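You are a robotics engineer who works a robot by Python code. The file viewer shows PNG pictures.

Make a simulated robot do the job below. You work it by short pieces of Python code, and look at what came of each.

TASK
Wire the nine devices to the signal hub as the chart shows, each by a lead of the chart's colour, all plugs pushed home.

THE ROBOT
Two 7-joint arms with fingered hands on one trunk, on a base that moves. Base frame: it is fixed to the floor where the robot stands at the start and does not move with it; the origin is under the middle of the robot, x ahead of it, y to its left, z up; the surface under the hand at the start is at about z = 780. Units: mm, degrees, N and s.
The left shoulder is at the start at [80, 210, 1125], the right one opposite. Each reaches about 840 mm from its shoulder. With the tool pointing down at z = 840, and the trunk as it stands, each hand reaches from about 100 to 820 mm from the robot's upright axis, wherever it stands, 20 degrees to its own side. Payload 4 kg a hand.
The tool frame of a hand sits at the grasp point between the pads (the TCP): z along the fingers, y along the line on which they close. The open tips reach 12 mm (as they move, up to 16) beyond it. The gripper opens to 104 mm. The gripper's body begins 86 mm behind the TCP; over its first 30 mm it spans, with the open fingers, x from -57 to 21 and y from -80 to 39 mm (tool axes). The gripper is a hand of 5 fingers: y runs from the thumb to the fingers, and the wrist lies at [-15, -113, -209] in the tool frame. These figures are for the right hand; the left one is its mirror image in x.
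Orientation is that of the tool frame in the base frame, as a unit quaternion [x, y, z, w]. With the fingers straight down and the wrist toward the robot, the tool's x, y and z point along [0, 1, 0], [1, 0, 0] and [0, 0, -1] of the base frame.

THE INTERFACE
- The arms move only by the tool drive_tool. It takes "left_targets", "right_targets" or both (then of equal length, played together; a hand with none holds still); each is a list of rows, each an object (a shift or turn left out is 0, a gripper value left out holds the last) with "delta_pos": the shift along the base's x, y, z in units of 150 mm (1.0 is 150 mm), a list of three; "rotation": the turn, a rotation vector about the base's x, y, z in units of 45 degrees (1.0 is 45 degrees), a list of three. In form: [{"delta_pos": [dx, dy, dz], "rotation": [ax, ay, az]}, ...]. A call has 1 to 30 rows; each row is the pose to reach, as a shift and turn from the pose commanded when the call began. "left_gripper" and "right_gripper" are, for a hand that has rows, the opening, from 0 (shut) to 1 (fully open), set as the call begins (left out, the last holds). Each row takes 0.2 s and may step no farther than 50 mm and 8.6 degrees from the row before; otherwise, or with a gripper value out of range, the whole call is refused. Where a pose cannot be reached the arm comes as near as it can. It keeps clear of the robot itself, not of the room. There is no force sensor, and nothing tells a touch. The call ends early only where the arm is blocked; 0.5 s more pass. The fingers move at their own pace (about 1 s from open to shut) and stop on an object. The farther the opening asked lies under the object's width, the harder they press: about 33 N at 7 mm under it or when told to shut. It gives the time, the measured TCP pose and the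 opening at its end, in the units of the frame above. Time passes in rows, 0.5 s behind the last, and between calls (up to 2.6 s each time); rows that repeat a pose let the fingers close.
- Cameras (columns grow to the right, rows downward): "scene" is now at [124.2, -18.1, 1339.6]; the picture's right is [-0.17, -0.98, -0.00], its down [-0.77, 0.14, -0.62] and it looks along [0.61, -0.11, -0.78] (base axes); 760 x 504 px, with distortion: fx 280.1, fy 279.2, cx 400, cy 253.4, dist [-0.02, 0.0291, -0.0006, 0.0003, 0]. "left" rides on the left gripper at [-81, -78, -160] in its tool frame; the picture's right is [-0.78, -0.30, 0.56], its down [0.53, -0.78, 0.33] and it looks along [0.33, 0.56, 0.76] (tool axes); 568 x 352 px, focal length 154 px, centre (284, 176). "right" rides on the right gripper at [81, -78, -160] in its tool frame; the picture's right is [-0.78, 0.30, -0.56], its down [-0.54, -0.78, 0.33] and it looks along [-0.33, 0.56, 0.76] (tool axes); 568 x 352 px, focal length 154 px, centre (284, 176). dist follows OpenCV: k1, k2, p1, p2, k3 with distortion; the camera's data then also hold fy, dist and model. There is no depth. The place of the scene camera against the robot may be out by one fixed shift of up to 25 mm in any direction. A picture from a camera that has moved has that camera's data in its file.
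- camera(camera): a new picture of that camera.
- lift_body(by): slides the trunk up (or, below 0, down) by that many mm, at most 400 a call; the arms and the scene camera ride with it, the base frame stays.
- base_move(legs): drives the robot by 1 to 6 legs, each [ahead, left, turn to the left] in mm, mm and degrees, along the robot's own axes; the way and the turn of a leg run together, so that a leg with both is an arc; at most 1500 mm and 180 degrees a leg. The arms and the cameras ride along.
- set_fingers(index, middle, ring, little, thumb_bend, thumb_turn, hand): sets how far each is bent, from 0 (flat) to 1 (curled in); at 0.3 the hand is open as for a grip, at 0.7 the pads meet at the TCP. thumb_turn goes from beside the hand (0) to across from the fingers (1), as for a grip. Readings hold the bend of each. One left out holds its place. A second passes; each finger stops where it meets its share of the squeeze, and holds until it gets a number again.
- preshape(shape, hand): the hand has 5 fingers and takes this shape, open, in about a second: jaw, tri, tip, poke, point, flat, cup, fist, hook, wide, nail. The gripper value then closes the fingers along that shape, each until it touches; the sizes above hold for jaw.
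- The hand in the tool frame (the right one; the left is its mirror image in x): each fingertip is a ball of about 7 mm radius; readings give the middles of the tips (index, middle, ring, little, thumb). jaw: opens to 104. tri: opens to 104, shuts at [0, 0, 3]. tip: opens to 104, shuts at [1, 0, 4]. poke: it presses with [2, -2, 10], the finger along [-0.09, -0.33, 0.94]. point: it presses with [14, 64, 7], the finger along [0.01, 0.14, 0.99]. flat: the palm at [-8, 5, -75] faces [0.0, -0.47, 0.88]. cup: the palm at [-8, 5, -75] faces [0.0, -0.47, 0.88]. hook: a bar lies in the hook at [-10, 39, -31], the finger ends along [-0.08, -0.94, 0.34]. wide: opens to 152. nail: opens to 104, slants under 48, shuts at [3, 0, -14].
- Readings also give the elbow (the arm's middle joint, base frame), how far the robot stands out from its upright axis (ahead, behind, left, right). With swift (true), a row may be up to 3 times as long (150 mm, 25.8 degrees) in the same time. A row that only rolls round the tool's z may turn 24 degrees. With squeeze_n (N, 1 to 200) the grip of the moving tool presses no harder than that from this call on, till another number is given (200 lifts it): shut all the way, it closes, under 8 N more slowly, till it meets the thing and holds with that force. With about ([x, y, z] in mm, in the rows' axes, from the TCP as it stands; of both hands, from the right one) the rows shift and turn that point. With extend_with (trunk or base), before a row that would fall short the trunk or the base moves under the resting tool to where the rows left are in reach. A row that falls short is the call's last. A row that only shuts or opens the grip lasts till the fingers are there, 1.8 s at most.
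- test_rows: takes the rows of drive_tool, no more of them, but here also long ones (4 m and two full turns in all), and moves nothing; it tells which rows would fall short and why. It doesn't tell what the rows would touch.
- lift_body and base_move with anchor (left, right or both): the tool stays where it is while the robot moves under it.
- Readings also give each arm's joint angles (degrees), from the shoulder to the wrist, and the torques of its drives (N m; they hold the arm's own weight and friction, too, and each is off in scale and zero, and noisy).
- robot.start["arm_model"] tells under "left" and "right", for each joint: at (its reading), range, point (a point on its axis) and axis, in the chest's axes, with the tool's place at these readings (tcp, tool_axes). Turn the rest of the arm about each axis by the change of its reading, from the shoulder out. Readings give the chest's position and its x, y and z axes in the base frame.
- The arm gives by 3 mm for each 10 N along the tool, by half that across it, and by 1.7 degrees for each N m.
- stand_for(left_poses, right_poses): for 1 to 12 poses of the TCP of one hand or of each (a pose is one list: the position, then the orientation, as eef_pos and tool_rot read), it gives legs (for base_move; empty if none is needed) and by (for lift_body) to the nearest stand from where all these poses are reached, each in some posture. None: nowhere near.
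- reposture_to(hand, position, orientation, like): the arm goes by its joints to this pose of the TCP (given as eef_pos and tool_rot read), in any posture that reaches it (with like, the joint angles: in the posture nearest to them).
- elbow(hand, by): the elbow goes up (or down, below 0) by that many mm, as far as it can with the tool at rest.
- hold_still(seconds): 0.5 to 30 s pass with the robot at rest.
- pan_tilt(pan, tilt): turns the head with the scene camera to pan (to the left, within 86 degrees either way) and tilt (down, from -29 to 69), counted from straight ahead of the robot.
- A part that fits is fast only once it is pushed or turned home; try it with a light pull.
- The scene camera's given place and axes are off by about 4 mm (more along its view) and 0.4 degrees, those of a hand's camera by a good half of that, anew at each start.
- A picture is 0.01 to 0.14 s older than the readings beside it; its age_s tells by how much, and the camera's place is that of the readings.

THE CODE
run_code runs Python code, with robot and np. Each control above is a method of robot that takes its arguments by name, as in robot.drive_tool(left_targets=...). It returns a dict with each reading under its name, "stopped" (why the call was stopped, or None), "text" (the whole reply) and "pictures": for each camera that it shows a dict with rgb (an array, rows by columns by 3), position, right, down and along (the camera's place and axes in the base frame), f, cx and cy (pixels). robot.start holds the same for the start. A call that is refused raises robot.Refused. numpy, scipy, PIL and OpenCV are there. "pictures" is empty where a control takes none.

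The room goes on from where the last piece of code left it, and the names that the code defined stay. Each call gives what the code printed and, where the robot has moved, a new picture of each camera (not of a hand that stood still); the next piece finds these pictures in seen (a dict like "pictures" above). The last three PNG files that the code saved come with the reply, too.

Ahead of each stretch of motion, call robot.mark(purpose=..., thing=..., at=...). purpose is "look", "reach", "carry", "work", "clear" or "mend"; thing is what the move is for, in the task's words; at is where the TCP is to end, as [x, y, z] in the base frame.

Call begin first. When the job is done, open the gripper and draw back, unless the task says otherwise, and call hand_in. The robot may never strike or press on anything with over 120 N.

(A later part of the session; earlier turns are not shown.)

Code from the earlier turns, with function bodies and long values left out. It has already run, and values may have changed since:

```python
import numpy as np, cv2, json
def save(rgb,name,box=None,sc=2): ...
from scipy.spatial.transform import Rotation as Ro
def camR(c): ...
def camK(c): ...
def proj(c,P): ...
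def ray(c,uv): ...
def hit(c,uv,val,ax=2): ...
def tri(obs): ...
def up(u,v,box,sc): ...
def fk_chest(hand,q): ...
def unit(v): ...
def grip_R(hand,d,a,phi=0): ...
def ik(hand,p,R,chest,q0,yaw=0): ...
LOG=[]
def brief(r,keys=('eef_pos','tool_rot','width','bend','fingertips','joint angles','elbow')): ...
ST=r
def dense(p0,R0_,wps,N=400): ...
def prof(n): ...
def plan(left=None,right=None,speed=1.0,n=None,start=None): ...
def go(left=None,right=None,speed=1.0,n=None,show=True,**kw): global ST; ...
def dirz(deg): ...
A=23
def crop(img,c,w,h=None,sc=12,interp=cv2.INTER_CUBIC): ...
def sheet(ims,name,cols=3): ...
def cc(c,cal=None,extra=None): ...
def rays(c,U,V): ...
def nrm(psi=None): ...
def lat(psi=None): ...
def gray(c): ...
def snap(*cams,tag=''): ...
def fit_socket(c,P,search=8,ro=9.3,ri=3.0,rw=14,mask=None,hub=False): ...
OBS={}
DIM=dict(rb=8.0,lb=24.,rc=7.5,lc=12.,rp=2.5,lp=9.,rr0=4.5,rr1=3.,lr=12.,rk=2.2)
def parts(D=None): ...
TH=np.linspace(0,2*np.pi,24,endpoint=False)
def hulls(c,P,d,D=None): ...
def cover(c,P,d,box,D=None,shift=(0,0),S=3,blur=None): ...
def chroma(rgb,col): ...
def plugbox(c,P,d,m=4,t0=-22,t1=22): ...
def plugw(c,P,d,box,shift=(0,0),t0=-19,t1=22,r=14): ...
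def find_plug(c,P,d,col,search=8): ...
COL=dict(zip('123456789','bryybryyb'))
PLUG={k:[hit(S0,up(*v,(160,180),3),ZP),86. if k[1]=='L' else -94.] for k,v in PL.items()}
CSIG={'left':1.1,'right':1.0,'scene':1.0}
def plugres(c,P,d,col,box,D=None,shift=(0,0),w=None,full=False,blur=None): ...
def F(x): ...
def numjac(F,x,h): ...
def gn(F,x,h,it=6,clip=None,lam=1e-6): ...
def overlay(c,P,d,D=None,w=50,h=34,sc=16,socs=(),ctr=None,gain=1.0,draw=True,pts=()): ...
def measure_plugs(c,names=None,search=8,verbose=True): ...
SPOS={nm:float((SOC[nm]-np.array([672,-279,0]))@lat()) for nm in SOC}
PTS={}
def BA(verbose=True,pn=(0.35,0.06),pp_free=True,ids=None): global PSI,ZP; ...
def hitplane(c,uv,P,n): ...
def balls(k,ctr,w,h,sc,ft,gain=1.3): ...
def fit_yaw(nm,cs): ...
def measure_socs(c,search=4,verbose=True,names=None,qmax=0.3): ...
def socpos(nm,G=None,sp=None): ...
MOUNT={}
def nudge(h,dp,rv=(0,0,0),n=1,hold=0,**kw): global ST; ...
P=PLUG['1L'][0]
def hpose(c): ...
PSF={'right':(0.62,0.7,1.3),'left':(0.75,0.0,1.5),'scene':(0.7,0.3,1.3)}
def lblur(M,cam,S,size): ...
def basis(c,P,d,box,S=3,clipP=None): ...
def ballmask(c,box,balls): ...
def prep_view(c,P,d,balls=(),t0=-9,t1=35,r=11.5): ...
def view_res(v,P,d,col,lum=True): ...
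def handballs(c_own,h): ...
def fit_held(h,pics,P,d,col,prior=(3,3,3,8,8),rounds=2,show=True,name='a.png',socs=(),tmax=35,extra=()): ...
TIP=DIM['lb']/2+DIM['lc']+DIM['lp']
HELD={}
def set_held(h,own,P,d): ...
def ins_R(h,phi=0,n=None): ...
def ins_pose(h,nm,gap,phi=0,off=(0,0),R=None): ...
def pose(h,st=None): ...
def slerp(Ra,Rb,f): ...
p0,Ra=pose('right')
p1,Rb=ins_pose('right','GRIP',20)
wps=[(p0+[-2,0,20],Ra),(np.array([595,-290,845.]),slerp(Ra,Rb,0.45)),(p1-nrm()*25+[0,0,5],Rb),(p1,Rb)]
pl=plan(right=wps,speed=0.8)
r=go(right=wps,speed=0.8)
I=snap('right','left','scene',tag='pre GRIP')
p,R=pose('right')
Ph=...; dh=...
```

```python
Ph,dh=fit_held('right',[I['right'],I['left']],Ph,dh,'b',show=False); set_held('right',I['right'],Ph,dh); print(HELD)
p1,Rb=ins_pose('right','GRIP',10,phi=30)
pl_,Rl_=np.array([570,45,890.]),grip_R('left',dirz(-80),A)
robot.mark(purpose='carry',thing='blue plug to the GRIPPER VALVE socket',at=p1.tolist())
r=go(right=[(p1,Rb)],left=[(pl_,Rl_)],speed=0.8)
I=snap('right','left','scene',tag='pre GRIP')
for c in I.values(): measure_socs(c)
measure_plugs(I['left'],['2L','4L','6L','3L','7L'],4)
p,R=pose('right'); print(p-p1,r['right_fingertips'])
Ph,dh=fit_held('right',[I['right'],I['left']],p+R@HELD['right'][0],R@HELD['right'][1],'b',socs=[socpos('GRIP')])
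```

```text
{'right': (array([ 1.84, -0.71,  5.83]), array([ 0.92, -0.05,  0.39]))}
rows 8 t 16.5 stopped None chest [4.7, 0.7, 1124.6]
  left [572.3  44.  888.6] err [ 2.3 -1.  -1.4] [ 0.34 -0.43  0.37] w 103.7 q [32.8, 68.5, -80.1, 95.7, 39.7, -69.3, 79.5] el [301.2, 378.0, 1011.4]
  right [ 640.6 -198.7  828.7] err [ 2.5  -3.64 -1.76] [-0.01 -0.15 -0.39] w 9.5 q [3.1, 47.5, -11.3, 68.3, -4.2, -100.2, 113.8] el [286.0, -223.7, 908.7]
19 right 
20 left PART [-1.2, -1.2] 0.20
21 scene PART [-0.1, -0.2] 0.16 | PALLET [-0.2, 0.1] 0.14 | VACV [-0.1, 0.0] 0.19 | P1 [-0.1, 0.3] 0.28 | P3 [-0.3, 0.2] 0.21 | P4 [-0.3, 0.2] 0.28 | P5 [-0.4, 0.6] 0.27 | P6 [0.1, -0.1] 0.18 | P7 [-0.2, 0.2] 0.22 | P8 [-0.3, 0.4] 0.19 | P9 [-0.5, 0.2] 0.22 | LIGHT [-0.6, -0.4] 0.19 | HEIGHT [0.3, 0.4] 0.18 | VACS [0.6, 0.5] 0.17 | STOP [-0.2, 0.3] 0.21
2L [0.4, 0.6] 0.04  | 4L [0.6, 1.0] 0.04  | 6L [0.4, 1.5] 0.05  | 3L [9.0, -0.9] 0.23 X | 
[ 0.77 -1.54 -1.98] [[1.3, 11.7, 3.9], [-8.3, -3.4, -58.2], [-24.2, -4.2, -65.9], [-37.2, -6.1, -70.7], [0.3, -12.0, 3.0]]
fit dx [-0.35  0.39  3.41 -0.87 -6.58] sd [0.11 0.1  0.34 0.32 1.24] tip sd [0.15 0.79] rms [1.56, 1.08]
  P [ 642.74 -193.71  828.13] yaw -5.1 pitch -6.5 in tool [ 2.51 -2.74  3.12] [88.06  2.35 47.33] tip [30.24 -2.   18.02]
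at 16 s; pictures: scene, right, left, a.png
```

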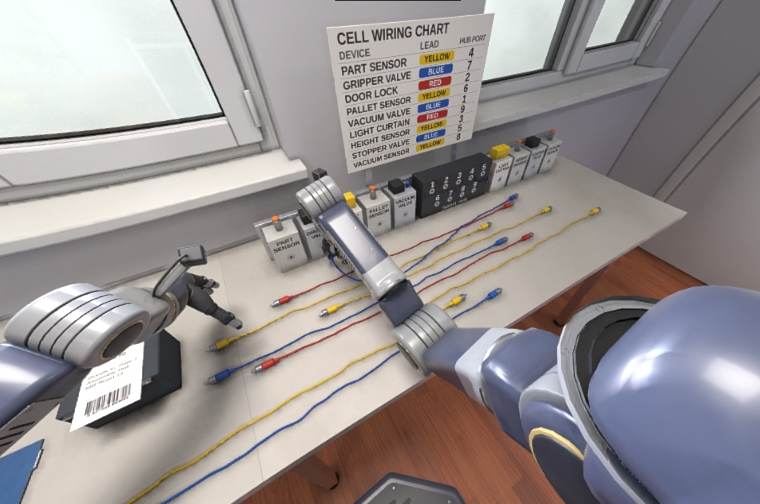

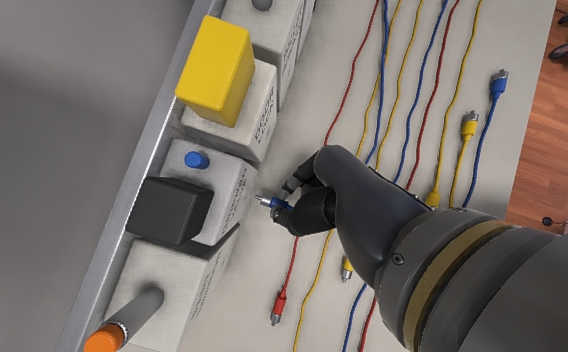

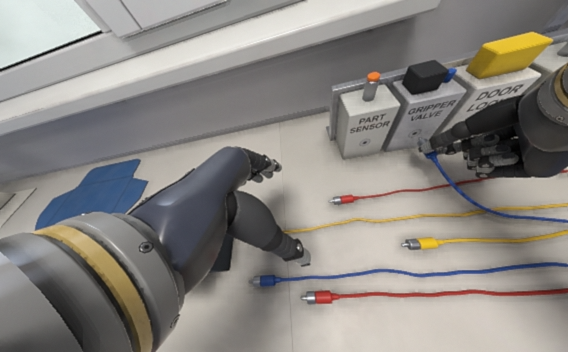

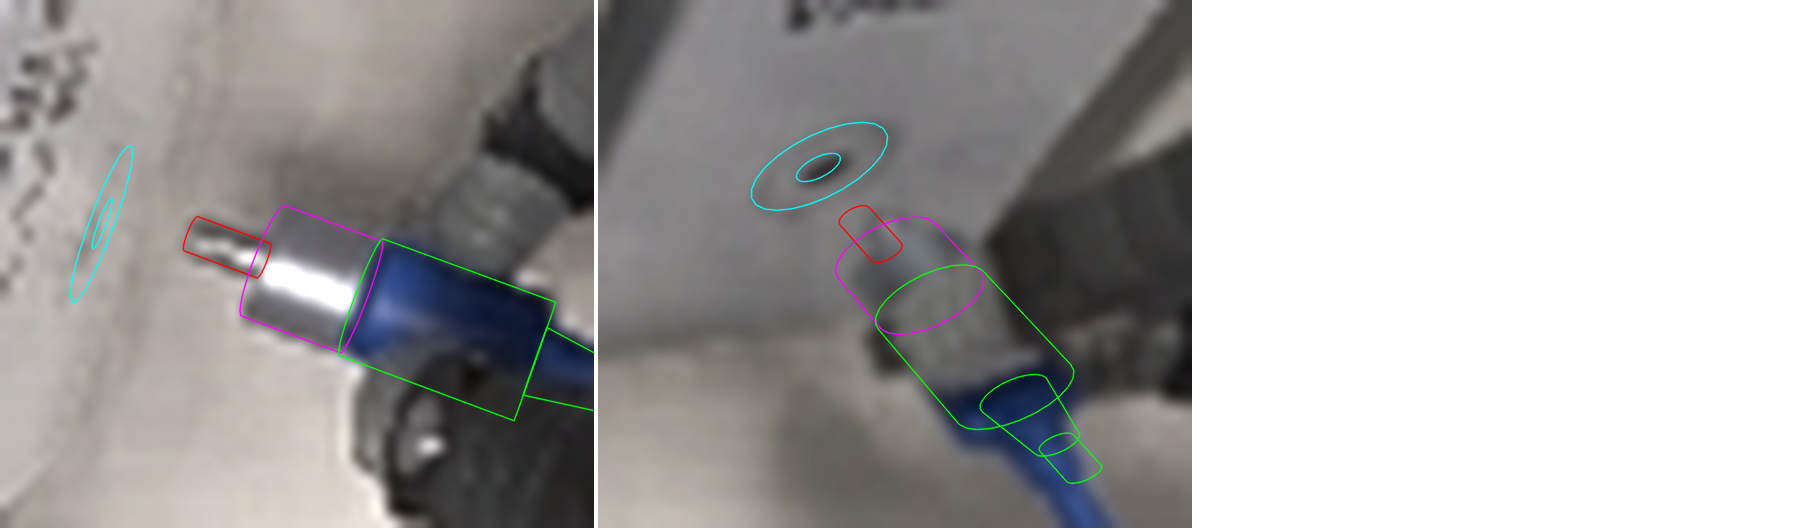

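```python
stat=[n for n in PLUG if n[0]!='1']
for n in stat:
    cs=[LOG[i] for i in range(12) if (i,n) in OBS]
    if cs: P,y_,q=fit_yaw(n,cs); PLUG[n][1]=float(y_)
print({n:round(PLUG[n][1],1) for n in stat})
for i in (12,16,18,19,20,21): print(i,LOG[i]['cam'],end=' '); measure_plugs(LOG[i],stat,4)
measure_socs(LOG[12]); measure_socs(LOG[20],qmax=0.45,names=['PART','GRIP'])
for k in [k for k in OBS if k[0] in(10,11)]: OBS.pop(k)
BA(2,pn=(0.35,0.08))
```

```text
Traceback (most recent call last):
  File "code27", line 4, in <module>
    if cs: P,y_,q=fit_yaw(n,cs); PLUG[n][1]=float(y_)
                  ~~~~~~~^^^^^^
  File "code18", line 5, in fit_yaw
    k=cc(c); box=plugbox(k,P,dirz(yaw),m=4,t0=-28); V.append((k,box,plugw(k,P,dirz(yaw),box,t0=-28)))
                                                                    ~~~~~^^^^^^^^^^^^^^^^^^^^^^^^^^
  File "code13", line 42, in plugw
    x0,y0,x1,y1=box; a=unit(np.cross(d,[0,0,1.])); b=np.cross(d,a); circ=np.outer(np.cos(TH),a)+np.outer(np.sin(TH),b)
    ^^^^^^^^^^^
TypeError: cannot unpack non-iterable NoneType object
at 16 s; pictures: none, as the robot has not moved
```

```python
def fit_yaw(nm,cs,P=None,yaw=None):
    if P is None: P,yaw=PLUG[nm]
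    V=[]
    for c in cs:
        k=cc(c); box=plugbox(k,P,dirz(yaw),m=4,t0=-28)
        if box is not None: V.append((k,box,plugw(k,P,dirz(yaw),box,t0=-28)))
    F=lambda x:np.concatenate([plugres(k,P+[x[0],x[1],0],dirz(yaw+x[2]),COL[nm[0]],box,w=w) for k,box,w in V])
    x,f,C=gn(F,np.zeros(3),np.array([.15,.15,.5]),clip=3); return P+[x[0],x[1],0],yaw+x[2],f.std()
for n in stat:
    cs=[LOG[i] for i in range(12) if (i,n) in OBS]
    if cs: P,y_,q=fit_yaw(n,cs); PLUG[n][1]=float(y_)
print({n:round(PLUG[n][1],1) for n in stat})
for i in (12,16,18,19,20,21): print(i,LOG[i]['cam'],end=' '); measure_plugs(LOG[i],stat,4)
measure_socs(LOG[12]); measure_socs(LOG[20],qmax=0.45,names=['PART','GRIP'])
for k in [k for k in OBS if k[0] in(10,11)]: OBS.pop(k)
BA(2,pn=(0.35,0.08))
```

```text
{'2L': 85.5, '2R': -93.6, '3L': 85.7, '3R': -94.4, '4L': 86.3, '4R': -94.7, '5L': 85.7, '5R': -94.4, '6L': 85.0, '6R': -93.5, '7L': 86.4, '8L': 88.2, '8R': -91.4, '9L': 88.2, '9R': -92.0, '7R': -93.2}
12 right 
16 right 2R [0.1, -0.8] 0.06  | 3R [0.2, -0.6] 0.05  | 4L [-2.7, 2.4] 0.31 X | 4R [0.2, -0.9] 0.06  | 5R [-0.0, -0.6] 0.06  | 6R [0.3, -0.6] 0.08  | 7L [0.1, 2.5] 0.04 X | 8R [0.2, -0.1] 0.07  | 9R [0.1, -0.4] 0.05  | 7R [0.2, -1.1] 0.06  | 
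18 scene 2L [-0.1, 0.0] 0.06  | 2R [0.3, 0.1] 0.09 X | 3L [9.0, -5.2] 0.25 X | 3R [0.3, -0.1] 0.04  | 4L [-1.5, 1.3] 0.24 X | 4R [0.1, -0.1] 0.05  | 5L [0.4, -0.1] 0.06  | 5R [0.2, -0.2] 0.04  | 6L [0.1, -0.2] 0.05  | 6R [0.1, -0.1] 0.05  | 7L [3.0, 4.2] 0.03 X | 8R [0.1, -0.1] 0.04  | 9R [0.2, -0.1] 0.04  | 7R [0.1, -0.1] 0.06  | 
19 right 2L [-0.6, 0.3] 0.08  | 4L [-2.3, 2.3] 0.49 X | 7L [-0.5, 0.0] 0.07  | 8R [-0.2, -0.3] 0.08  | 9R [-0.1, -0.5] 0.09 X | 
20 left 2L [0.4, 0.6] 0.04  | 3L [9.0, -0.9] 0.23 X | 4L [0.7, 1.1] 0.04  | 5L [0.4, 1.0] 0.07 X | 6L [0.4, 1.5] 0.05  | 
21 scene 2L [0.1, -0.2] 0.04  | 2R [0.1, 0.0] 0.07  | 3L [0.6, -0.1] 0.05  | 3R [0.2, -0.1] 0.04  | 4L [0.1, -0.1] 0.04  | 4R [0.2, -0.1] 0.06  | 5L [0.4, -0.2] 0.06  | 5R [0.2, -0.2] 0.04  | 6L [-0.1, -0.0] 0.04  | 6R [0.1, -0.1] 0.05  | 7L [4.7, 7.6] 0.14 X | 8R [0.0, -0.1] 0.04  | 9R [0.1, -0.1] 0.04  | 7R [0.2, -0.2] 0.05  | 
12 right GRIP [1.0, -0.0] 0.28 | DOOR [0.9, 0.1] 0.27 | P1 [1.0, 0.2] 0.24 | P2 [1.0, 0.2] 0.27
20 left PART [-1.2, -1.2] 0.20 | GRIP [-1.6, -1.0] 0.31
rms 0.3963533105520573 n 238
left [-0.04 -0.73  3.11  0.1  -0.06  0.1 ] +- [0.78 0.73 1.02 0.08 0.08 0.08]
right [ 0.94  0.94  1.19  0.17  0.16 -0.02] +- [0.52 0.5  0.89 0.07 0.06 0.08]
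scene [-1.34 -2.    7.27  0.47  0.24  0.02] +- [1.43 2.4  2.84 0.07 0.07 0.07]
shift [ 9.08  0.28 -5.01] [1.69 1.79 3.64] pp -0.6 0.13
{'x0': (678.59, 0.44), 'psi': (-3.87, 0.08), 'zs': (826.53, 0.95), 'zp': (789.5, 0.95), 'hx': (-0.06, 0.14), 'zl': (821.42, 0.96), 'zu': (876.37, 0.93), 'sc': (-363.33, 0.63), 'gap': (192.39, 0.32), 'dp': (84.92, 0.12), 'hp': (50.01, 0.09)}
{'PART': 168.4, 'GRIP': 83.6, 'DOOR': -1.3, 'PALLET': -86.2, 'VACV': -171.1, 'P1': -263.5, 'P2': -313.3, 'P3': -363.6, 'P4': -414.1, 'P5': -463.8, 'P6': -288.6, 'P7': -338.4, 'P8': -388.5, 'P9': -438.2, 'LIGHT': -556.4, 'HEIGHT': -642.0, 'VACS': -811.5, 'STOP': -726.7}
0 scene 32 [-0.09  0.01 -0.01 -0.   -0.01  0.02] 0.36
1 right 17 [ 0.08  0.18 -0.06  0.05 -0.    0.05] 0.34
2 left 13 [-0.08  0.    0.21 -0.02  0.04  0.06] 0.6
3 scene 32 [-0.07  0.08  0.08 -0.   -0.   -0.  ] 0.36
4 right 5 [-0.34 -0.35  0.21 -0.1   0.04 -0.03] 0.4
5 left 8 [ 0.06  0.11 -0.21  0.04 -0.06 -0.02] 0.23
6 scene 20 [ 0.08 -0.11  0.07  0.02  0.01 -0.  ] 0.38
7 right 6 [ 0.03  0.04 -0.26 -0.02  0.04  0.01] 0.37
8 left 9 [ 0.06  0.12 -0.27  0.05 -0.05 -0.04] 0.33
9 scene 23 [ 0.11 -0.09  0.    0.02  0.01 -0.  ] 0.48
12 right 4 [ 0.23  0.14  0.06  0.02 -0.04 -0.02] 0.15
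16 right 8 [-0.05 -0.02  0.07  0.08  0.04  0.02] 0.37
18 scene 25 [-0.06  0.04 -0.02  0.    0.01 -0.01] 0.37
19 right 3 [ 0.1   0.05  0.    0.01 -0.04 -0.03] 0.21
20 left 5 [-0.04 -0.27  0.36 -0.05  0.05  0.02] 0.5
21 scene 28 [ 0.02  0.03 -0.09  0.    0.01 -0.01] 0.41
at 16 s; pictures: none, as the robot has not moved
```

```python
def handballs(c_own,h):
    p,R=hpose(c_own); sg=1 if h=='right' else -1
    return [(p+R@np.array([sg*x,y,z]),r) for x,y,z,r in[(2.5,12,4,8.),(3,16,-8,9),(4,22,-22,10),(1.5,-11,3,8.7),(2,-15,-6,10),(2,-20,-16,11),(2,-26,-28,13),(0,-32,-42,17),(-2,-36,-55,21),(-3,-36,-70,21)]]
def fit_held(h,pics,P,d,col,prior=(3,3,3,8,8),rounds=2,show=True,name='a.png',socs=(),tmax=35,t0=-19,extra=(),showmask=False,zoom=1):
    own=[c for c in pics if c['cam']==h][0]; balls=handballs(own,h)+list(extra); P=np.array(P,float); d=unit(d); P0_,d0=P.copy(),d.copy()
    a=unit(np.cross([0,0,1.],d0)); b=np.cross(d0,a); x=np.zeros(5)
    def un(x):
        dd=unit(d0+a*np.tan(np.radians(x[3]))+b*np.tan(np.radians(x[4]))); return P0_+d0*x[0]+a*x[1]+b*x[2],dd
    for rd in range(rounds):
        P,d=un(x); Vs=[v for v in(prep_view(cc(c),P,d,balls,t0=t0,t1=tmax) for c in pics) if v is not None and v['w'].sum()>25]
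        def F(x):
            P,d=un(x); return np.concatenate([view_res(v,P,d,col)*0.5 for v in Vs]+[x/np.array(prior)])
        x,f,C=gn(F,x,np.array([.15,.15,.15,.5,.5]),it=6,clip=np.array([1.5,1.5,1.5,5,5]))
    P,d=un(x); tip=P+d*TIP; Jt=np.array([[0,1,0,TIP*np.pi/180,0],[0,0,1,0,TIP*np.pi/180]])
    p,R=hpose(own)
    if show:
        print('fit dx',x,'sd',np.sqrt(np.diag(C)),'tip sd',np.sqrt(np.diag(Jt@C@Jt.T)),'rms',[round(float(view_res(v,P,d,col).std()),2) for v in Vs])
        print('  P',P,'yaw %.1f pitch %.1f'%(np.degrees(np.arctan2(d[1],d[0])),np.degrees(np.arcsin(d[2]))),'in tool',R.T@(P-p),R.T@d*100,'tip',R.T@(tip-p))
        for Sx in socs: print('  tip-socket: along %.1f left %.1f up %.1f'%((tip-Sx)@nrm(),(tip-Sx)@lat(),(tip-Sx)[2]))
        ims=[]
        for c in pics:
            k=cc(c); big=c['cam']!='scene'; w_,h_,sc=(56,50,10*zoom) if big else (32,28,18*zoom); ctr=proj(k,P+12*d)[0]
            im=overlay(k,P,d,w=w_,h=h_,sc=sc,gain=1.25,socs=socs,ctr=ctr)
            if showmask:
                x0=int(round(ctr[0]))-w_//2;y0=int(round(ctr[1]))-h_//2
                for v in Vs:
                    if v['c']['id']==c['id']:
                        for yy,xx in zip(*np.nonzero(v['w'])): cv2.circle(im,(int((xx+v['box'][0]-x0+.5)*sc),int((yy+v['box'][1]-y0+.5)*sc)),1,(255,255,0),-1)
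            ims.append(im)
        sheet(ims,name,len(ims))
    return P,d
p,R=pose('right')
Ph,dh=fit_held('right',[I['right'],I['left']],p+R@HELD['right'][0],R@HELD['right'][1],'b',socs=[socpos('GRIP')],showmask=True)
sheet([overlay(cc(I['left']),Ph,dh,w=44,h=44,sc=16,gain=1.6,draw=False),overlay(cc(I['scene']),Ph,dh,w=32,h=32,sc=22,gain=1.4,socs=[socpos('GRIP')])],'b.png',2)
```

```text
fit dx [ 0.25 -0.2   2.35 -1.63  2.13] sd [0.11 0.08 0.21 0.24 0.71] tip sd [0.13 0.54] rms [1.57, 1.09]
  P [ 643.3  -194.35  827.07] yaw -5.9 pitch 2.2 in tool [ 2.86 -1.73  3.94] [93.69 -4.09 34.73] tip [32.37 -3.01 14.88]
  tip-socket: along -9.5 left -2.9 up 1.7
at 16 s; pictures: a.png, b.png
```

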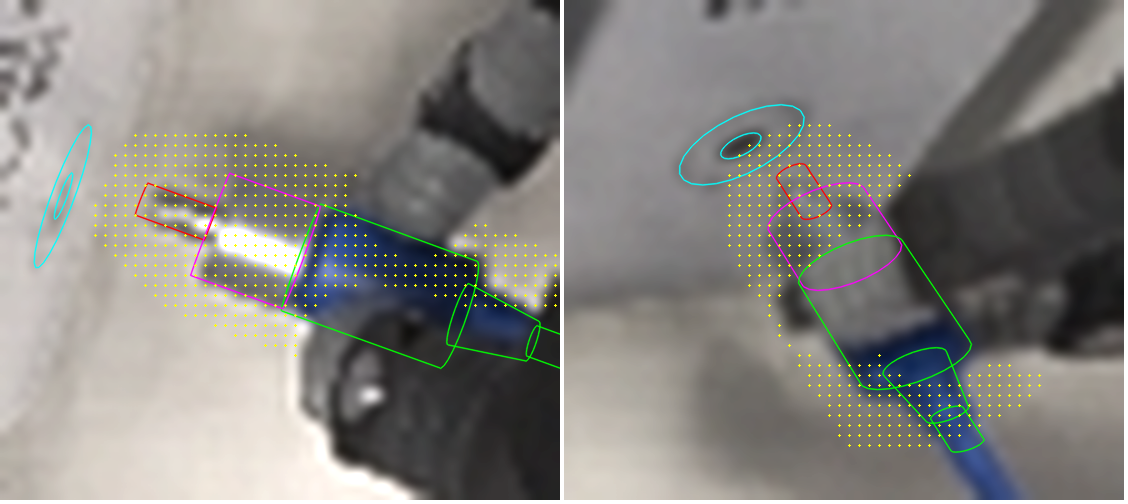

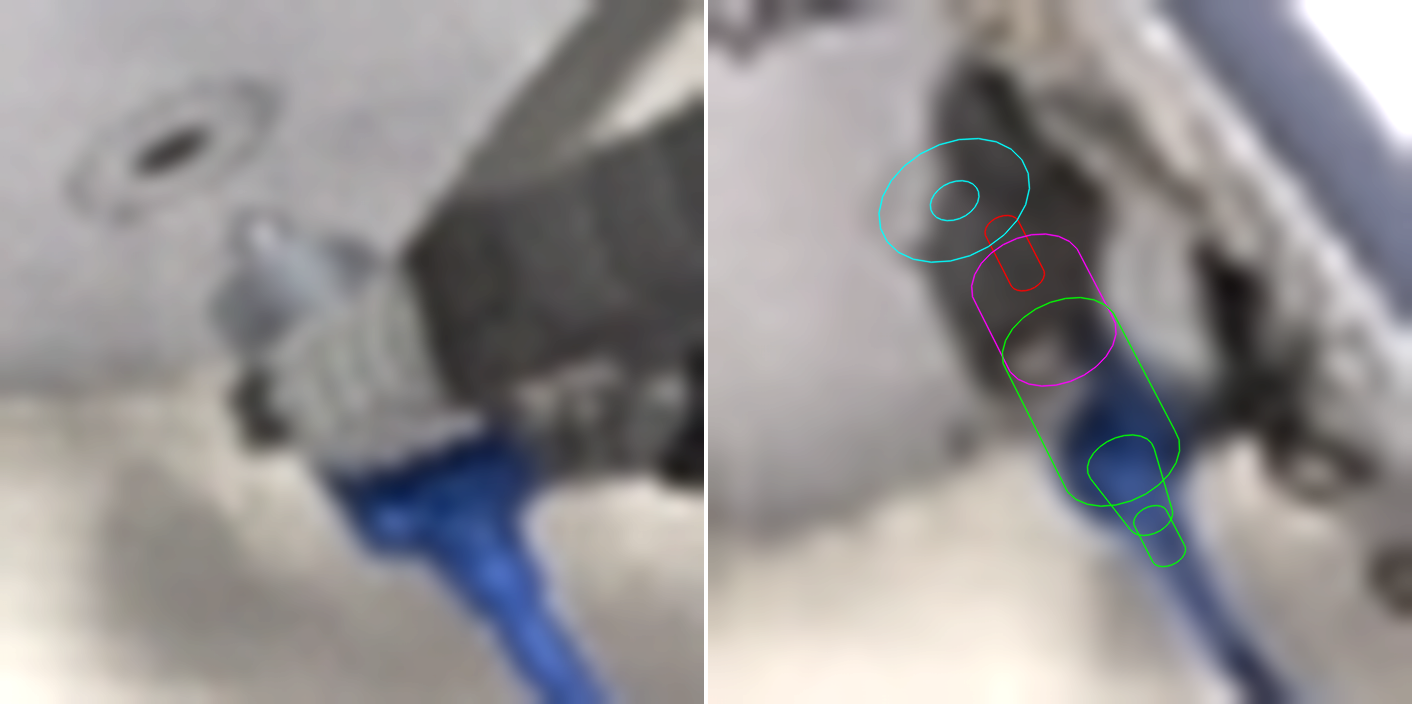

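```python
set_held('right',I['right'],Ph,dh)
p1,Rb=ins_pose('right','GRIP',3,phi=30,off=(0,0.2))
r=go(right=[(p1,Rb)],n=2)
I=snap('right','left',tag='pre GRIP')
measure_socs(I['left'],qmax=0.4,names=['PART']); measure_plugs(I['left'],['2L','4L','6L'],3); measure_plugs(I['right'],['2L','7L','8R','9R'],3)
def refix(c,pn=(0.35,0.08),verbose=True):
    """small pose correction of one picture from the fixed things seen in it"""
    ob=[(k[1],v) for k,v in OBS.items() if k[0]==c['id']]
    if not ob: return
    X=[socpos(n) if n in SPOS else (PLUG[n][0] if n in PLUG else PTS[n]) for n,_ in ob]; uv=np.array([v[0] for _,v in ob]); sg=np.array([v[1] for _,v in ob])[:,None]
    def F(x):
        r=(proj(cc(c,None,x),X)-uv)/sg; m=np.linalg.norm(r,axis=1)[:,None]; return np.r_[(r/(1+(m/3)**2)**0.25).ravel(),x/np.repeat(pn,3)]
    x,f,C=gn(F,np.zeros(6),np.array([.01]*3+[.002]*3)); c['fix']=x
    if verbose: print('refix',c['cam'],len(ob),x,f[:-6].std().round(2))
for c in I.values(): refix(c)
p,R=pose('right'); print(p-p1)
Ph,dh=fit_held('right',[I['right'],I['left']],p+R@HELD['right'][0],R@HELD['right'][1],'b',socs=[socpos('GRIP')],tmax=31)
sheet([overlay(cc(I[c]),Ph,dh,w=40,h=36,sc=16,gain=1.5,draw=False,ctr=proj(cc(I[c]),Ph+24*dh)[0]) for c in('right','left')],'b.png',2)
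```

```text
rows 2 t 17.2 stopped None chest [5.0, 0.7, 1124.6]
  right [ 647.4 -198.7  829. ] err [ 1.86 -3.25  0.7 ] [ 0.27  0.34 -0.2 ] w 9.5 q [3.1, 50.5, -10.8, 63.6, -2.6, -100.5, 111.4] el [296.1, -223.6, 917.3]
23 left PART [-0.8, -0.6] 0.21
2L [0.4, 0.3] 0.04  | 4L [0.4, 0.6] 0.04  | 6L [0.3, 0.8] 0.05  | 
2L [-0.7, 0.0] 0.08  | 7L [0.2, -2.5] 0.15 X | 8R [-0.5, -0.1] 0.08  | 9R [-0.5, -0.1] 0.09 X | 
refix right 2 [ 0.37  0.08  0.14  0.01 -0.06  0.01] 0.53
refix left 4 [-0.11 -0.23  0.31 -0.06  0.05  0.02] 0.46
[ 0.51 -0.11 -0.47]
fit dx [-0.06 -0.32  1.04 -0.16  2.95] sd [0.11 0.08 0.21 0.25 0.69] tip sd [0.14 0.52] rms [1.55, 1.04]
  P [ 650.26 -193.46  827.29] yaw -4.2 pitch 2.5 in tool [ 3.16 -1.97  2.92] [95.07 -6.43 30.34] tip [33.1  -4.   12.48]
  tip-socket: along -2.6 left -0.6 up 2.1
at 17 s; pictures: scene, right, a.png, b.png
```

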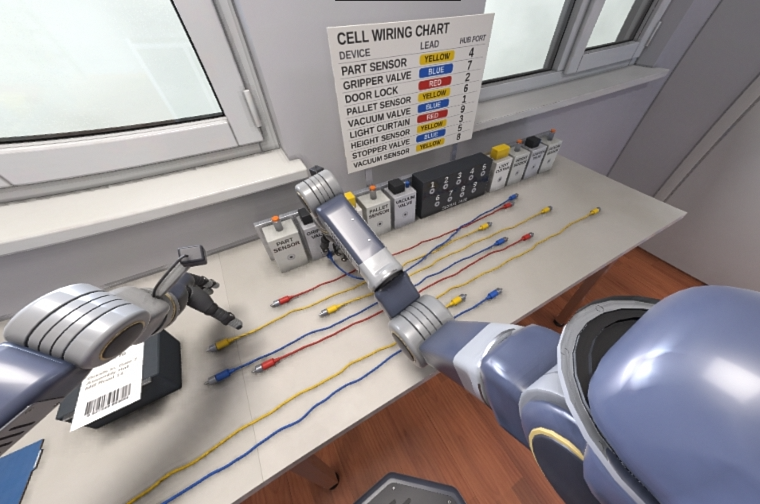

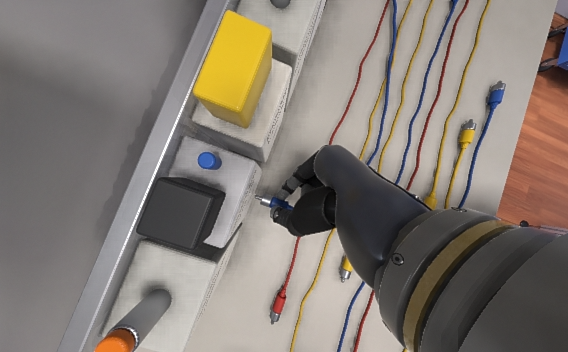

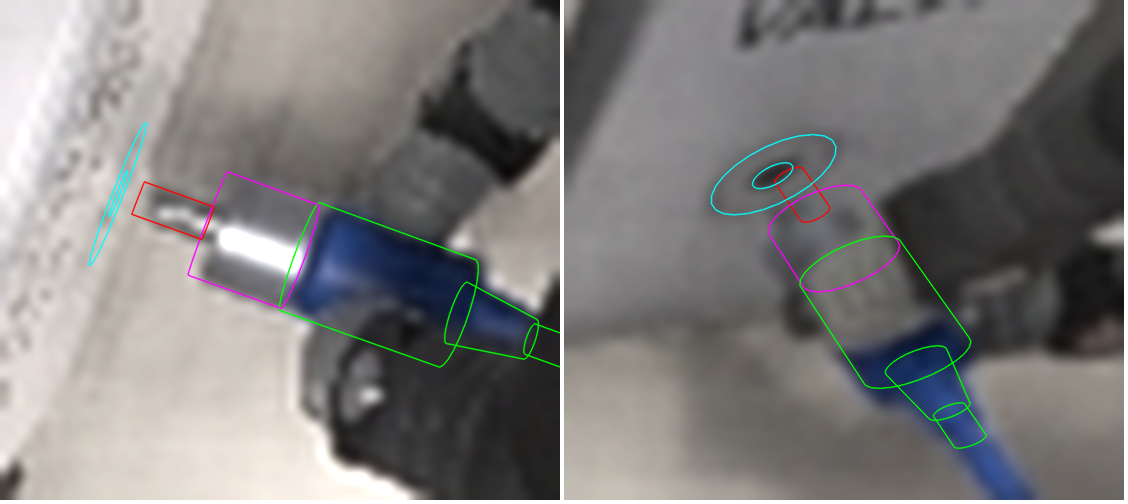

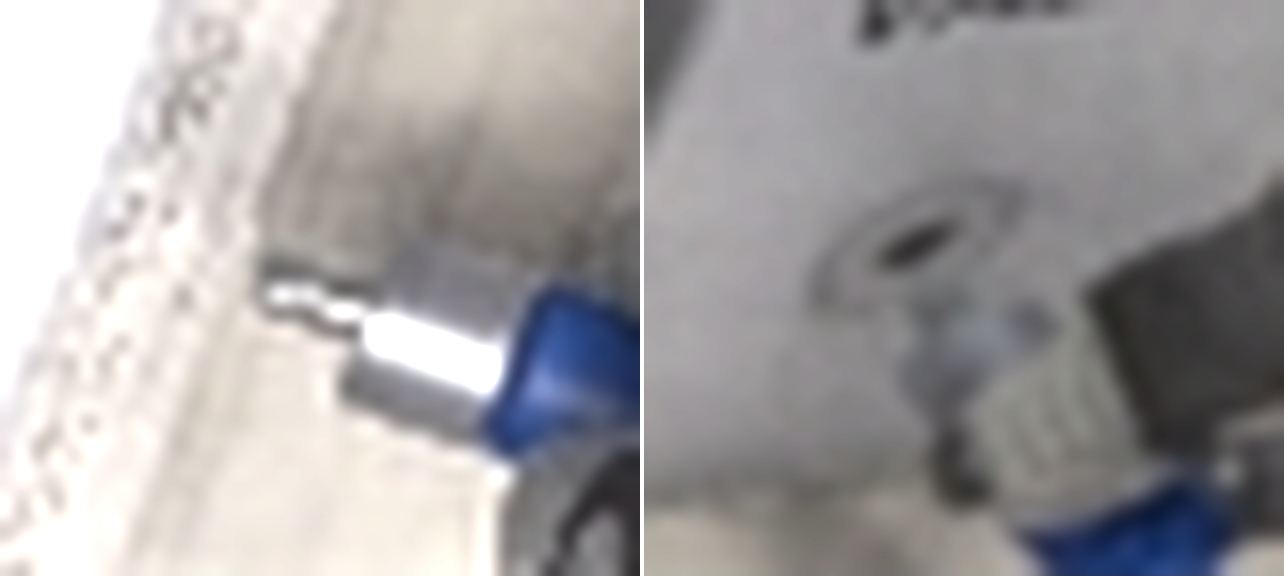

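```python
k=cc(LOG[23]); S_=socpos('GRIP'); u=proj(k,S_)[0]
print(u,proj(cc(LOG[20]),S_),'along',proj(k,S_+nrm())[0]-u,'left',proj(k,S_+lat())[0]-u,'up',proj(k,S_+[0,0,1])[0]-u)
def stretch(c,ctr,w,h,sc,lo=None,hi=None,grid=True):
    im,(x0,y0)=crop(c if isinstance(c,np.ndarray) else c['rgb'],ctr,w,h,sc,cv2.INTER_LANCZOS4); im=im.astype(float)
    lo=np.percentile(im,2) if lo is None else lo; hi=np.percentile(im,98) if hi is None else hi
    im=np.clip((im-lo)/(hi-lo)*255,0,255).astype(np.uint8).copy()
    if grid:
        for x in range(x0,x0+w):
            if x%5==0:
                X=int((x-x0+.5)*sc); cv2.line(im,(X,0),(X,8),(255,255,0),1); cv2.putText(im,str(x),(X-14,22),0,0.45,(255,255,0),1)
                for y in range(y0,y0+h):
                    if y%5==0: cv2.circle(im,(X,int((y-y0+.5)*sc)),1,(255,255,0),-1)
        for y in range(y0,y0+h):
            if y%5==0: cv2.putText(im,str(y),(0,int((y-y0+.5)*sc)+4),0,0.45,(255,255,0),1)
    return im
a=LOG[20]['rgb'].astype(float);b=LOG[23]['rgb'].astype(float)
sheet([stretch(LOG[20],u+[5,6],28,28,22,70,165),stretch(LOG[23],u+[5,6],28,28,22,70,165),stretch(np.clip(128+(b-a)*3,0,255).astype(np.uint8),u+[5,6],28,28,22,0,255)],'a.png',3)
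```

```text
[414.36 133.08] [[414.18 133.1 ]] along [-0.29 -0.38] left [-0.61  0.11] up [ 0.27 -0.42]
at 17 s; pictures: a.png
```

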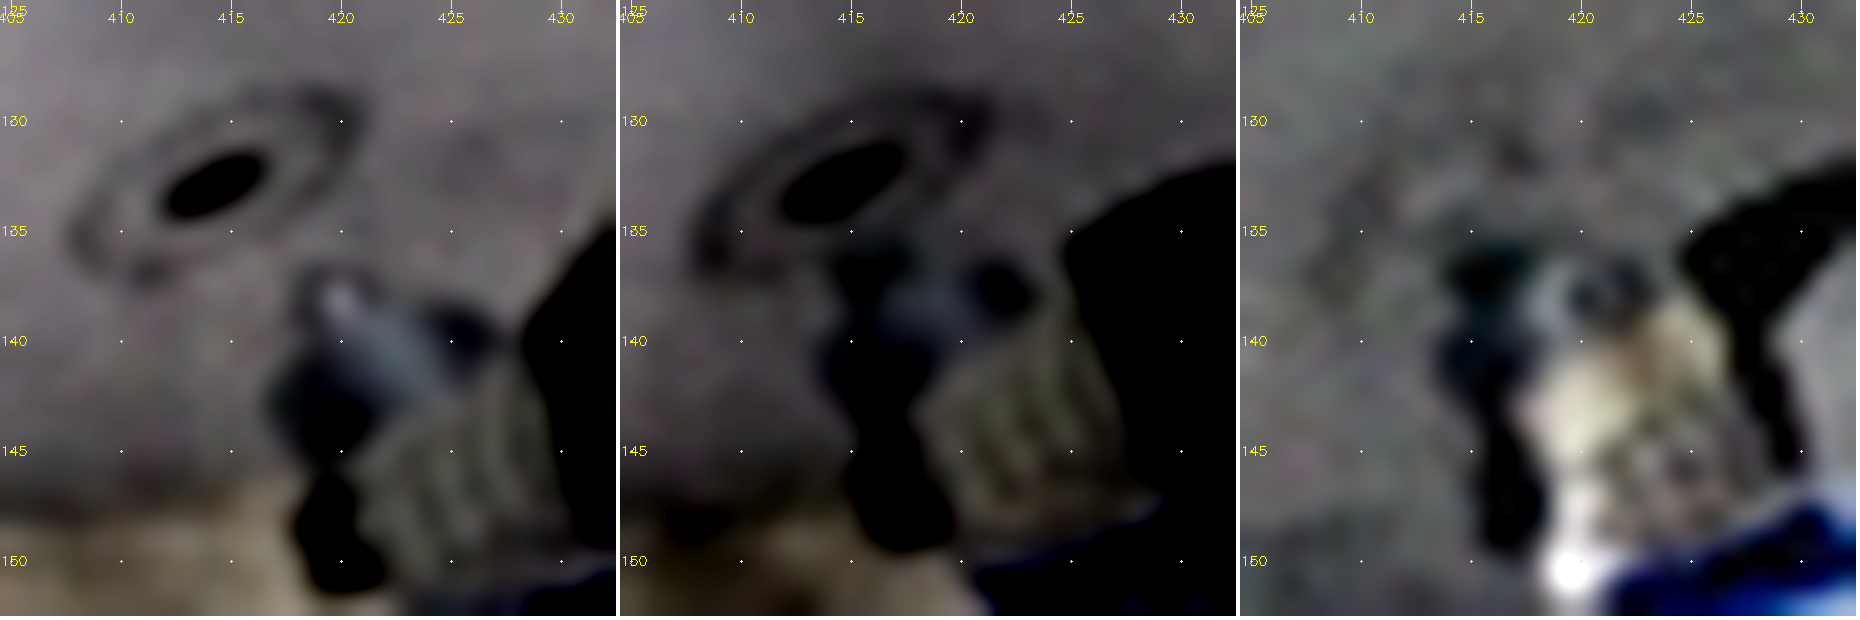

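```python
def perp(k,P,d,t,uv):
    a,b=proj(k,[P+(t-1)*d,P+(t+1)*d]); tt=unit(b-a); return (np.array(uv)-(a+b)/2)@np.array([-tt[1],tt[0]])
def fit_tool(h,own,col,marks=(),Pt=None,dt=None,prior=(3,1.5,1.5,8,4),sig=0.3,t0=-17,tmax=35,verbose=True):
    """plug pose in the tool frame from the own picture and marks (own picture of that time, other picture, t, uv)"""
    Pt=HELD[h][0] if Pt is None else np.array(Pt,float); dt=unit(HELD[h][1] if dt is None else dt); p,R=hpose(own); k=cc(own)
    a=unit(np.array([0,1.,0])-dt*dt[1]); b=np.cross(dt,a); x=np.zeros(5); balls=handballs(own,h)
    un=lambda x:(Pt+dt*x[0]+a*x[1]+b*x[2],unit(dt+a*np.tan(np.radians(x[3]))+b*np.tan(np.radians(x[4]))))
    MK=[(hpose(o),cc(c),t,uv) for o,c,t,uv in marks]
    for rd in range(2):
        P,d=un(x); v=prep_view(k,p+R@P,R@d,balls,t0=t0,t1=tmax)
        def F(x):
            P,d=un(x); return np.r_[view_res(v,p+R@P,R@d,col)*0.2,[perp(kk,pp+RR@P,RR@d,t,uv)/sig for (pp,RR),kk,t,uv in MK],x/np.array(prior)]
        x,f,C=gn(F,x,np.array([.15,.15,.15,.5,.5]),it=6,clip=np.array([1.5,1.5,1.5,5,5]))
    P,d=un(x)
    if verbose: print('dx',x,'P',P,'d',d*100,'tip',P+TIP*d,'marks',f[len(f)-5-len(MK):len(f)-5]*sig)
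    return P,d
def rel(h,nm,own=None):
    p,R=hpose(own) if own is not None else pose(h); d=R@HELD[h][1]; e=p+R@HELD[h][0]+TIP*d-socpos(nm)
    o=np.array([e@nrm(),e@lat(),e[2]]); print(nm,'tip along,left,up',o,'yaw %.1f pitch %.1f'%(np.degrees(np.arcsin(d@lat())),np.degrees(np.arcsin(d[2])))); return o
def look(h,own,pics,nm=None,name='a.png',w=36,hh=36,sc=15,t=12,lohi=None):
    p,R=hpose(own); P=p+R@HELD[h][0]; d=R@HELD[h][1]; top=[];bot=[]
    for c in pics:
        k=cc(c); f=1 if c['cam']!='scene' else 0.7; w_,h_=int(w*f),int(hh*f); s_=int(sc/f); ctr=proj(k,P+t*d)[0]
        im=stretch(c,ctr,w_,h_,s_,*(lohi or (None,None))); top.append(im); im=im.copy(); x0=int(round(ctr[0]))-w_//2;y0=int(round(ctr[1]))-h_//2
        T=lambda uv:np.round(((uv-[x0,y0]+0.5)*s_-0.5)*16).astype(np.int32)
        for _,kk,hl in hulls(k,P,d): cv2.polylines(im,[T(hl)],True,{'c':(0,255,0),'m':(255,0,255),'p':(255,0,0)}[kk],1,cv2.LINE_AA,4)
        if nm:
            for rr in(9.3,3): cv2.polylines(im,[T(proj(k,socpos(nm)+rr*(np.outer(np.cos(TH),lat())+np.outer(np.sin(TH),[0,0,1.]))))],True,(0,255,255),1,cv2.LINE_AA,4)
        bot.append(im)
    if len(pics)==1: sheet(top+bot,name,2)
    else: sheet(top+bot,name,len(pics))
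DIM['lp']=8.5; TIP=31.0
marks=[(LOG[19],LOG[20],28.5,(419.6,138.0)),(LOG[19],LOG[20],19,(422,141.2)),(LOG[22],LOG[23],28,(416,136.5)),(LOG[22],LOG[23],19,(418.5,139.05))]
HELD['right']=fit_tool('right',LOG[22],'b',marks,Pt=[2.5,-0.7,5.],dt=[.92,-.05,.39]); rel('right','GRIP')
look('right',LOG[22],[LOG[22],LOG[23]],'GRIP',w=44,hh=40,sc=14,t=8)
```

```text
dx [-0.63 -0.62 -0.58  1.73 -0.99] P [ 2.12 -1.29  4.21] d [92.71 -1.98 37.43] tip [30.86 -1.9  15.81] marks [-0.27 -0.09  0.07  0.44]
GRIP tip along,left,up [-3.64 -0.37 -2.26] yaw -0.4 pitch -2.5
at 17 s; pictures: a.png
```

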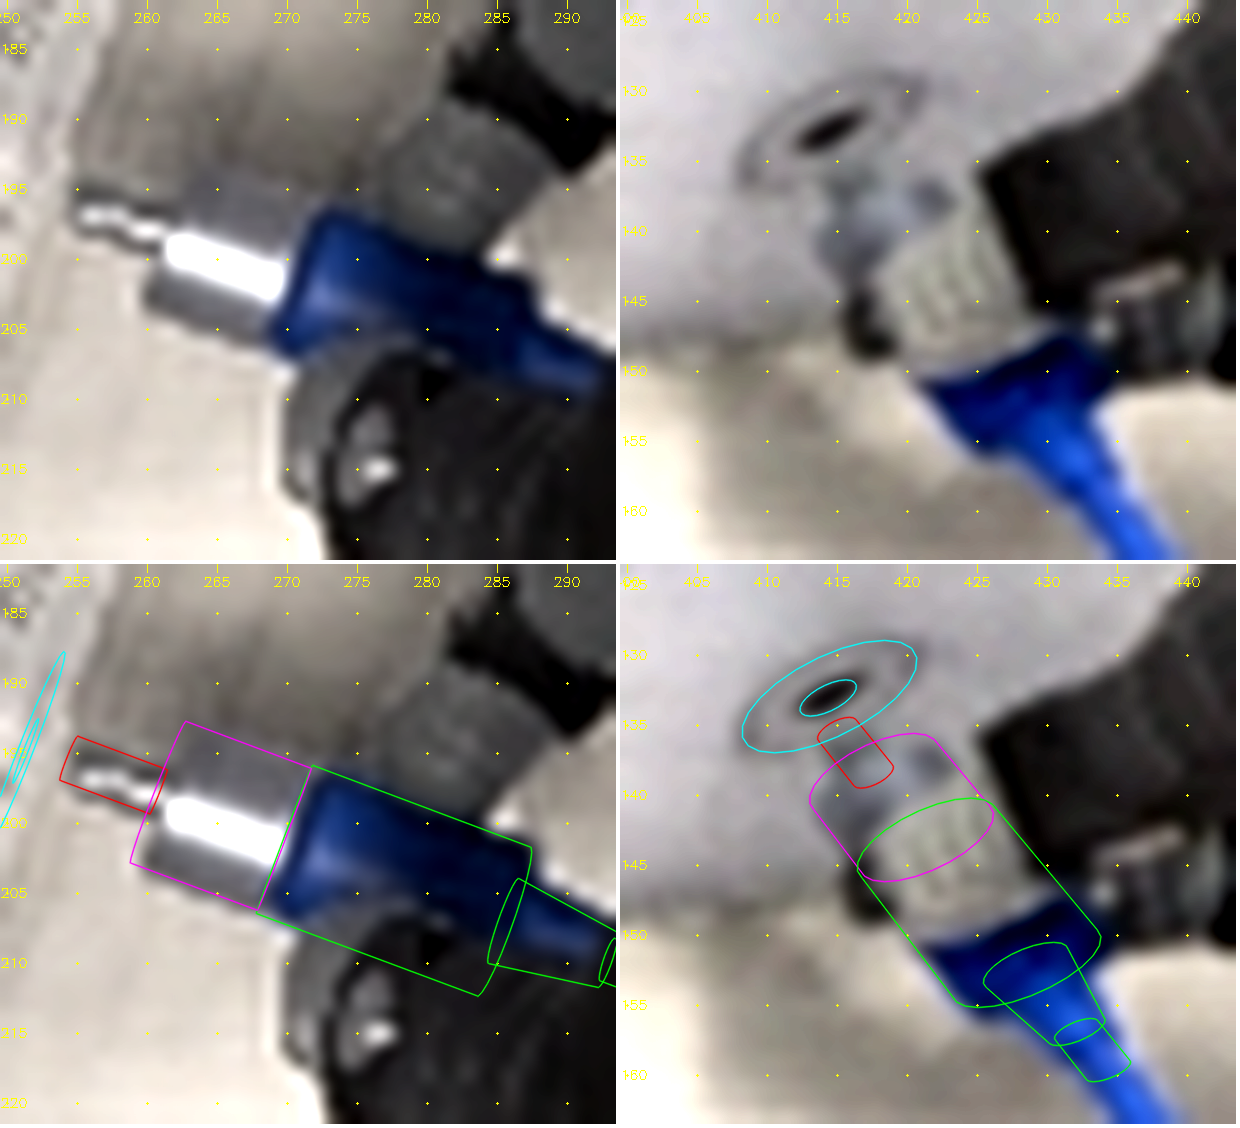

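```python
def rows_to(h,poses):
    p0,R0_=pose(h); return [{'delta_pos':((p-p0)/150).tolist(),'rotation':(np.degrees(Ro.from_matrix(R@R0_.T).as_rotvec())/45).tolist()} for p,R in poses]
def drive(h,poses,**kw):
    global ST
    r=robot.drive_tool(**{h+'_targets':rows_to(h,poses)},**kw); ST=r
    print(h,'t',r['t'],r['stopped'],'w',r[h+'_width'],'tq',r[h+'_joint torques'],'tips',r[h+'_fingertips'][0],r[h+'_fingertips'][4]); return r
robot.mark(purpose='work',thing='blue plug into the GRIPPER VALVE socket',at=ins_pose('right','GRIP',-8.5,30)[0].tolist())
r=drive('right',[ins_pose('right','GRIP',g,30) for g in(3,1.5,0,-2,-4)])
I=snap('right','left',tag='in GRIP'); I['left']['fix']=LOG[23]['fix']
rel('right','GRIP'); Hn=fit_tool('right',I['right'],'b',tmax=26)
look('right',I['right'],[I['right'],I['left']],'GRIP',w=44,hh=40,sc=14,t=8)
```

```text
right t 18.6 None w 8.8 tq [-0.74, 14.85, 1.28, 5.22, -0.18, 1.05, 0.11] tips [1.3, 11.7, 3.9] [-0.2, -10.9, 2.7]
GRIP tip along,left,up [ 2.15 -1.72  2.33] yaw 0.2 pitch 0.2
dx [-0.15  0.66  1.38  1.13  2.24] P [ 1.47 -0.62  5.43] d [91.2   0.   41.03] tip [29.74 -0.62 18.15] marks []
at 19 s; pictures: scene, right, a.png
```

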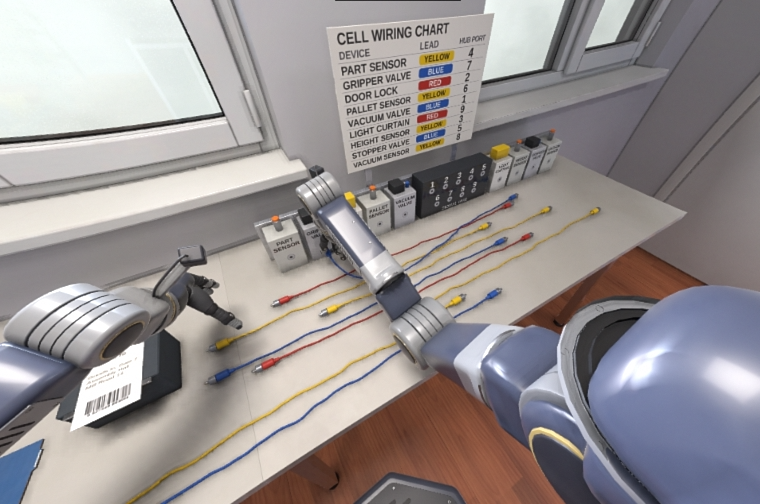

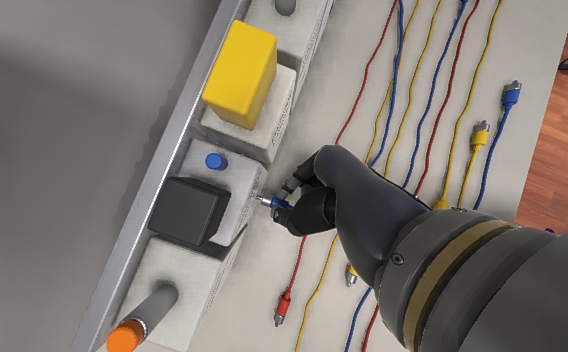

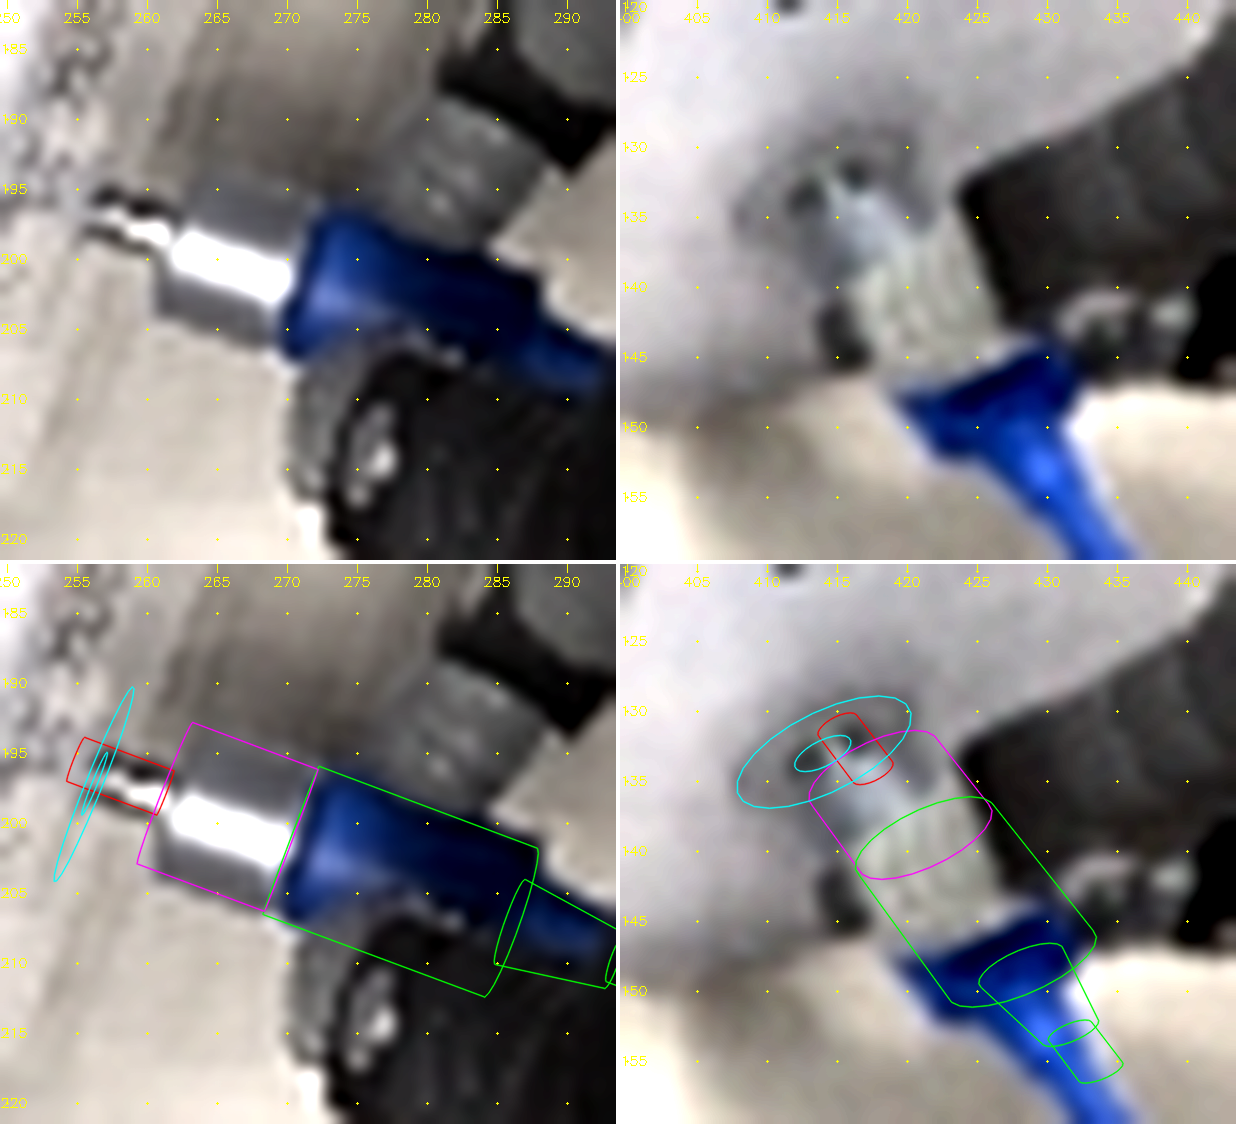

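```python
for i in (19,22,24):
    c=LOG[i]; fx=c.pop('fix',None); measure_plugs(c,['2L','8R','9R','7L'],4); p,R=hpose(c); p2,R2=pose('right',c['st']); print(i,p,p2-p,np.degrees(Ro.from_matrix(R2@R.T).as_rotvec()),c['st']['right_joint angles'],c['st']['chest position'],c['age_s'])
    if fx is not None: c['fix']=fx
print(ins_pose('right','GRIP',-4,30)[0])
measure_socs(I['left'],names=['PART']); measure_plugs(I['left'],['2L','4L','6L'],3)
print(LOG[25]['position']-LOG[23]['position'],np.degrees(Ro.from_matrix(camR(LOG[25]).T@camR(LOG[23])).as_rotvec()))
```

```text
2L [-0.1, -0.0] 0.08  | 8R [-0.3, -0.2] 0.08  | 9R [-0.5, -0.1] 0.09 X | 7L [-0.3, -0.2] 0.07  | 
19 [ 638.87 -196.6   828.48] [ 1.73 -2.1   0.22] [ 0.07 -0.09 -0.05] [3.1, 47.5, -11.3, 68.3, -4.2, -100.2, 113.8] [4.7, 0.7, 1124.6] 0.015
2L [-0.7, 0.0] 0.08  | 8R [-0.5, -0.1] 0.08  | 9R [-0.5, -0.1] 0.09 X | 7L [0.2, -2.5] 0.15 X | 
22 [ 646.06 -195.56  827.83] [ 1.34 -3.14  1.17] [ 0.03 -0.08 -0.07] [3.1, 50.5, -10.8, 63.6, -2.6, -100.5, 111.4] [5.0, 0.7, 1124.6] 0.017
2L [0.1, -0.3] 0.08  | 8R [1.6, -1.3] 0.08  | 9R [1.8, -1.6] 0.08  | 7L [2.2, -4.7] 0.17 X | 
24 [ 651.62 -197.59  830.83] [ 1.08 -0.61  0.27] [ 0.17 -0.11  0.01] [3.2, 49.6, -11.0, 64.6, -3.0, -97.9, 111.2] [4.3, 0.7, 1124.6] 0.021
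[ 653.59 -195.9   828.62]
25 left PART [-0.1, 0.1] 0.19
2L [0.0, 0.0] 0.04  | 4L [-0.2, 0.1] 0.04  | 6L [0.1, 0.3] 0.05  | 
[-0.6 -0.1  0.3] [ 0.   -0.03 -0.02]
at 19 s; pictures: none, as the robot has not moved
```

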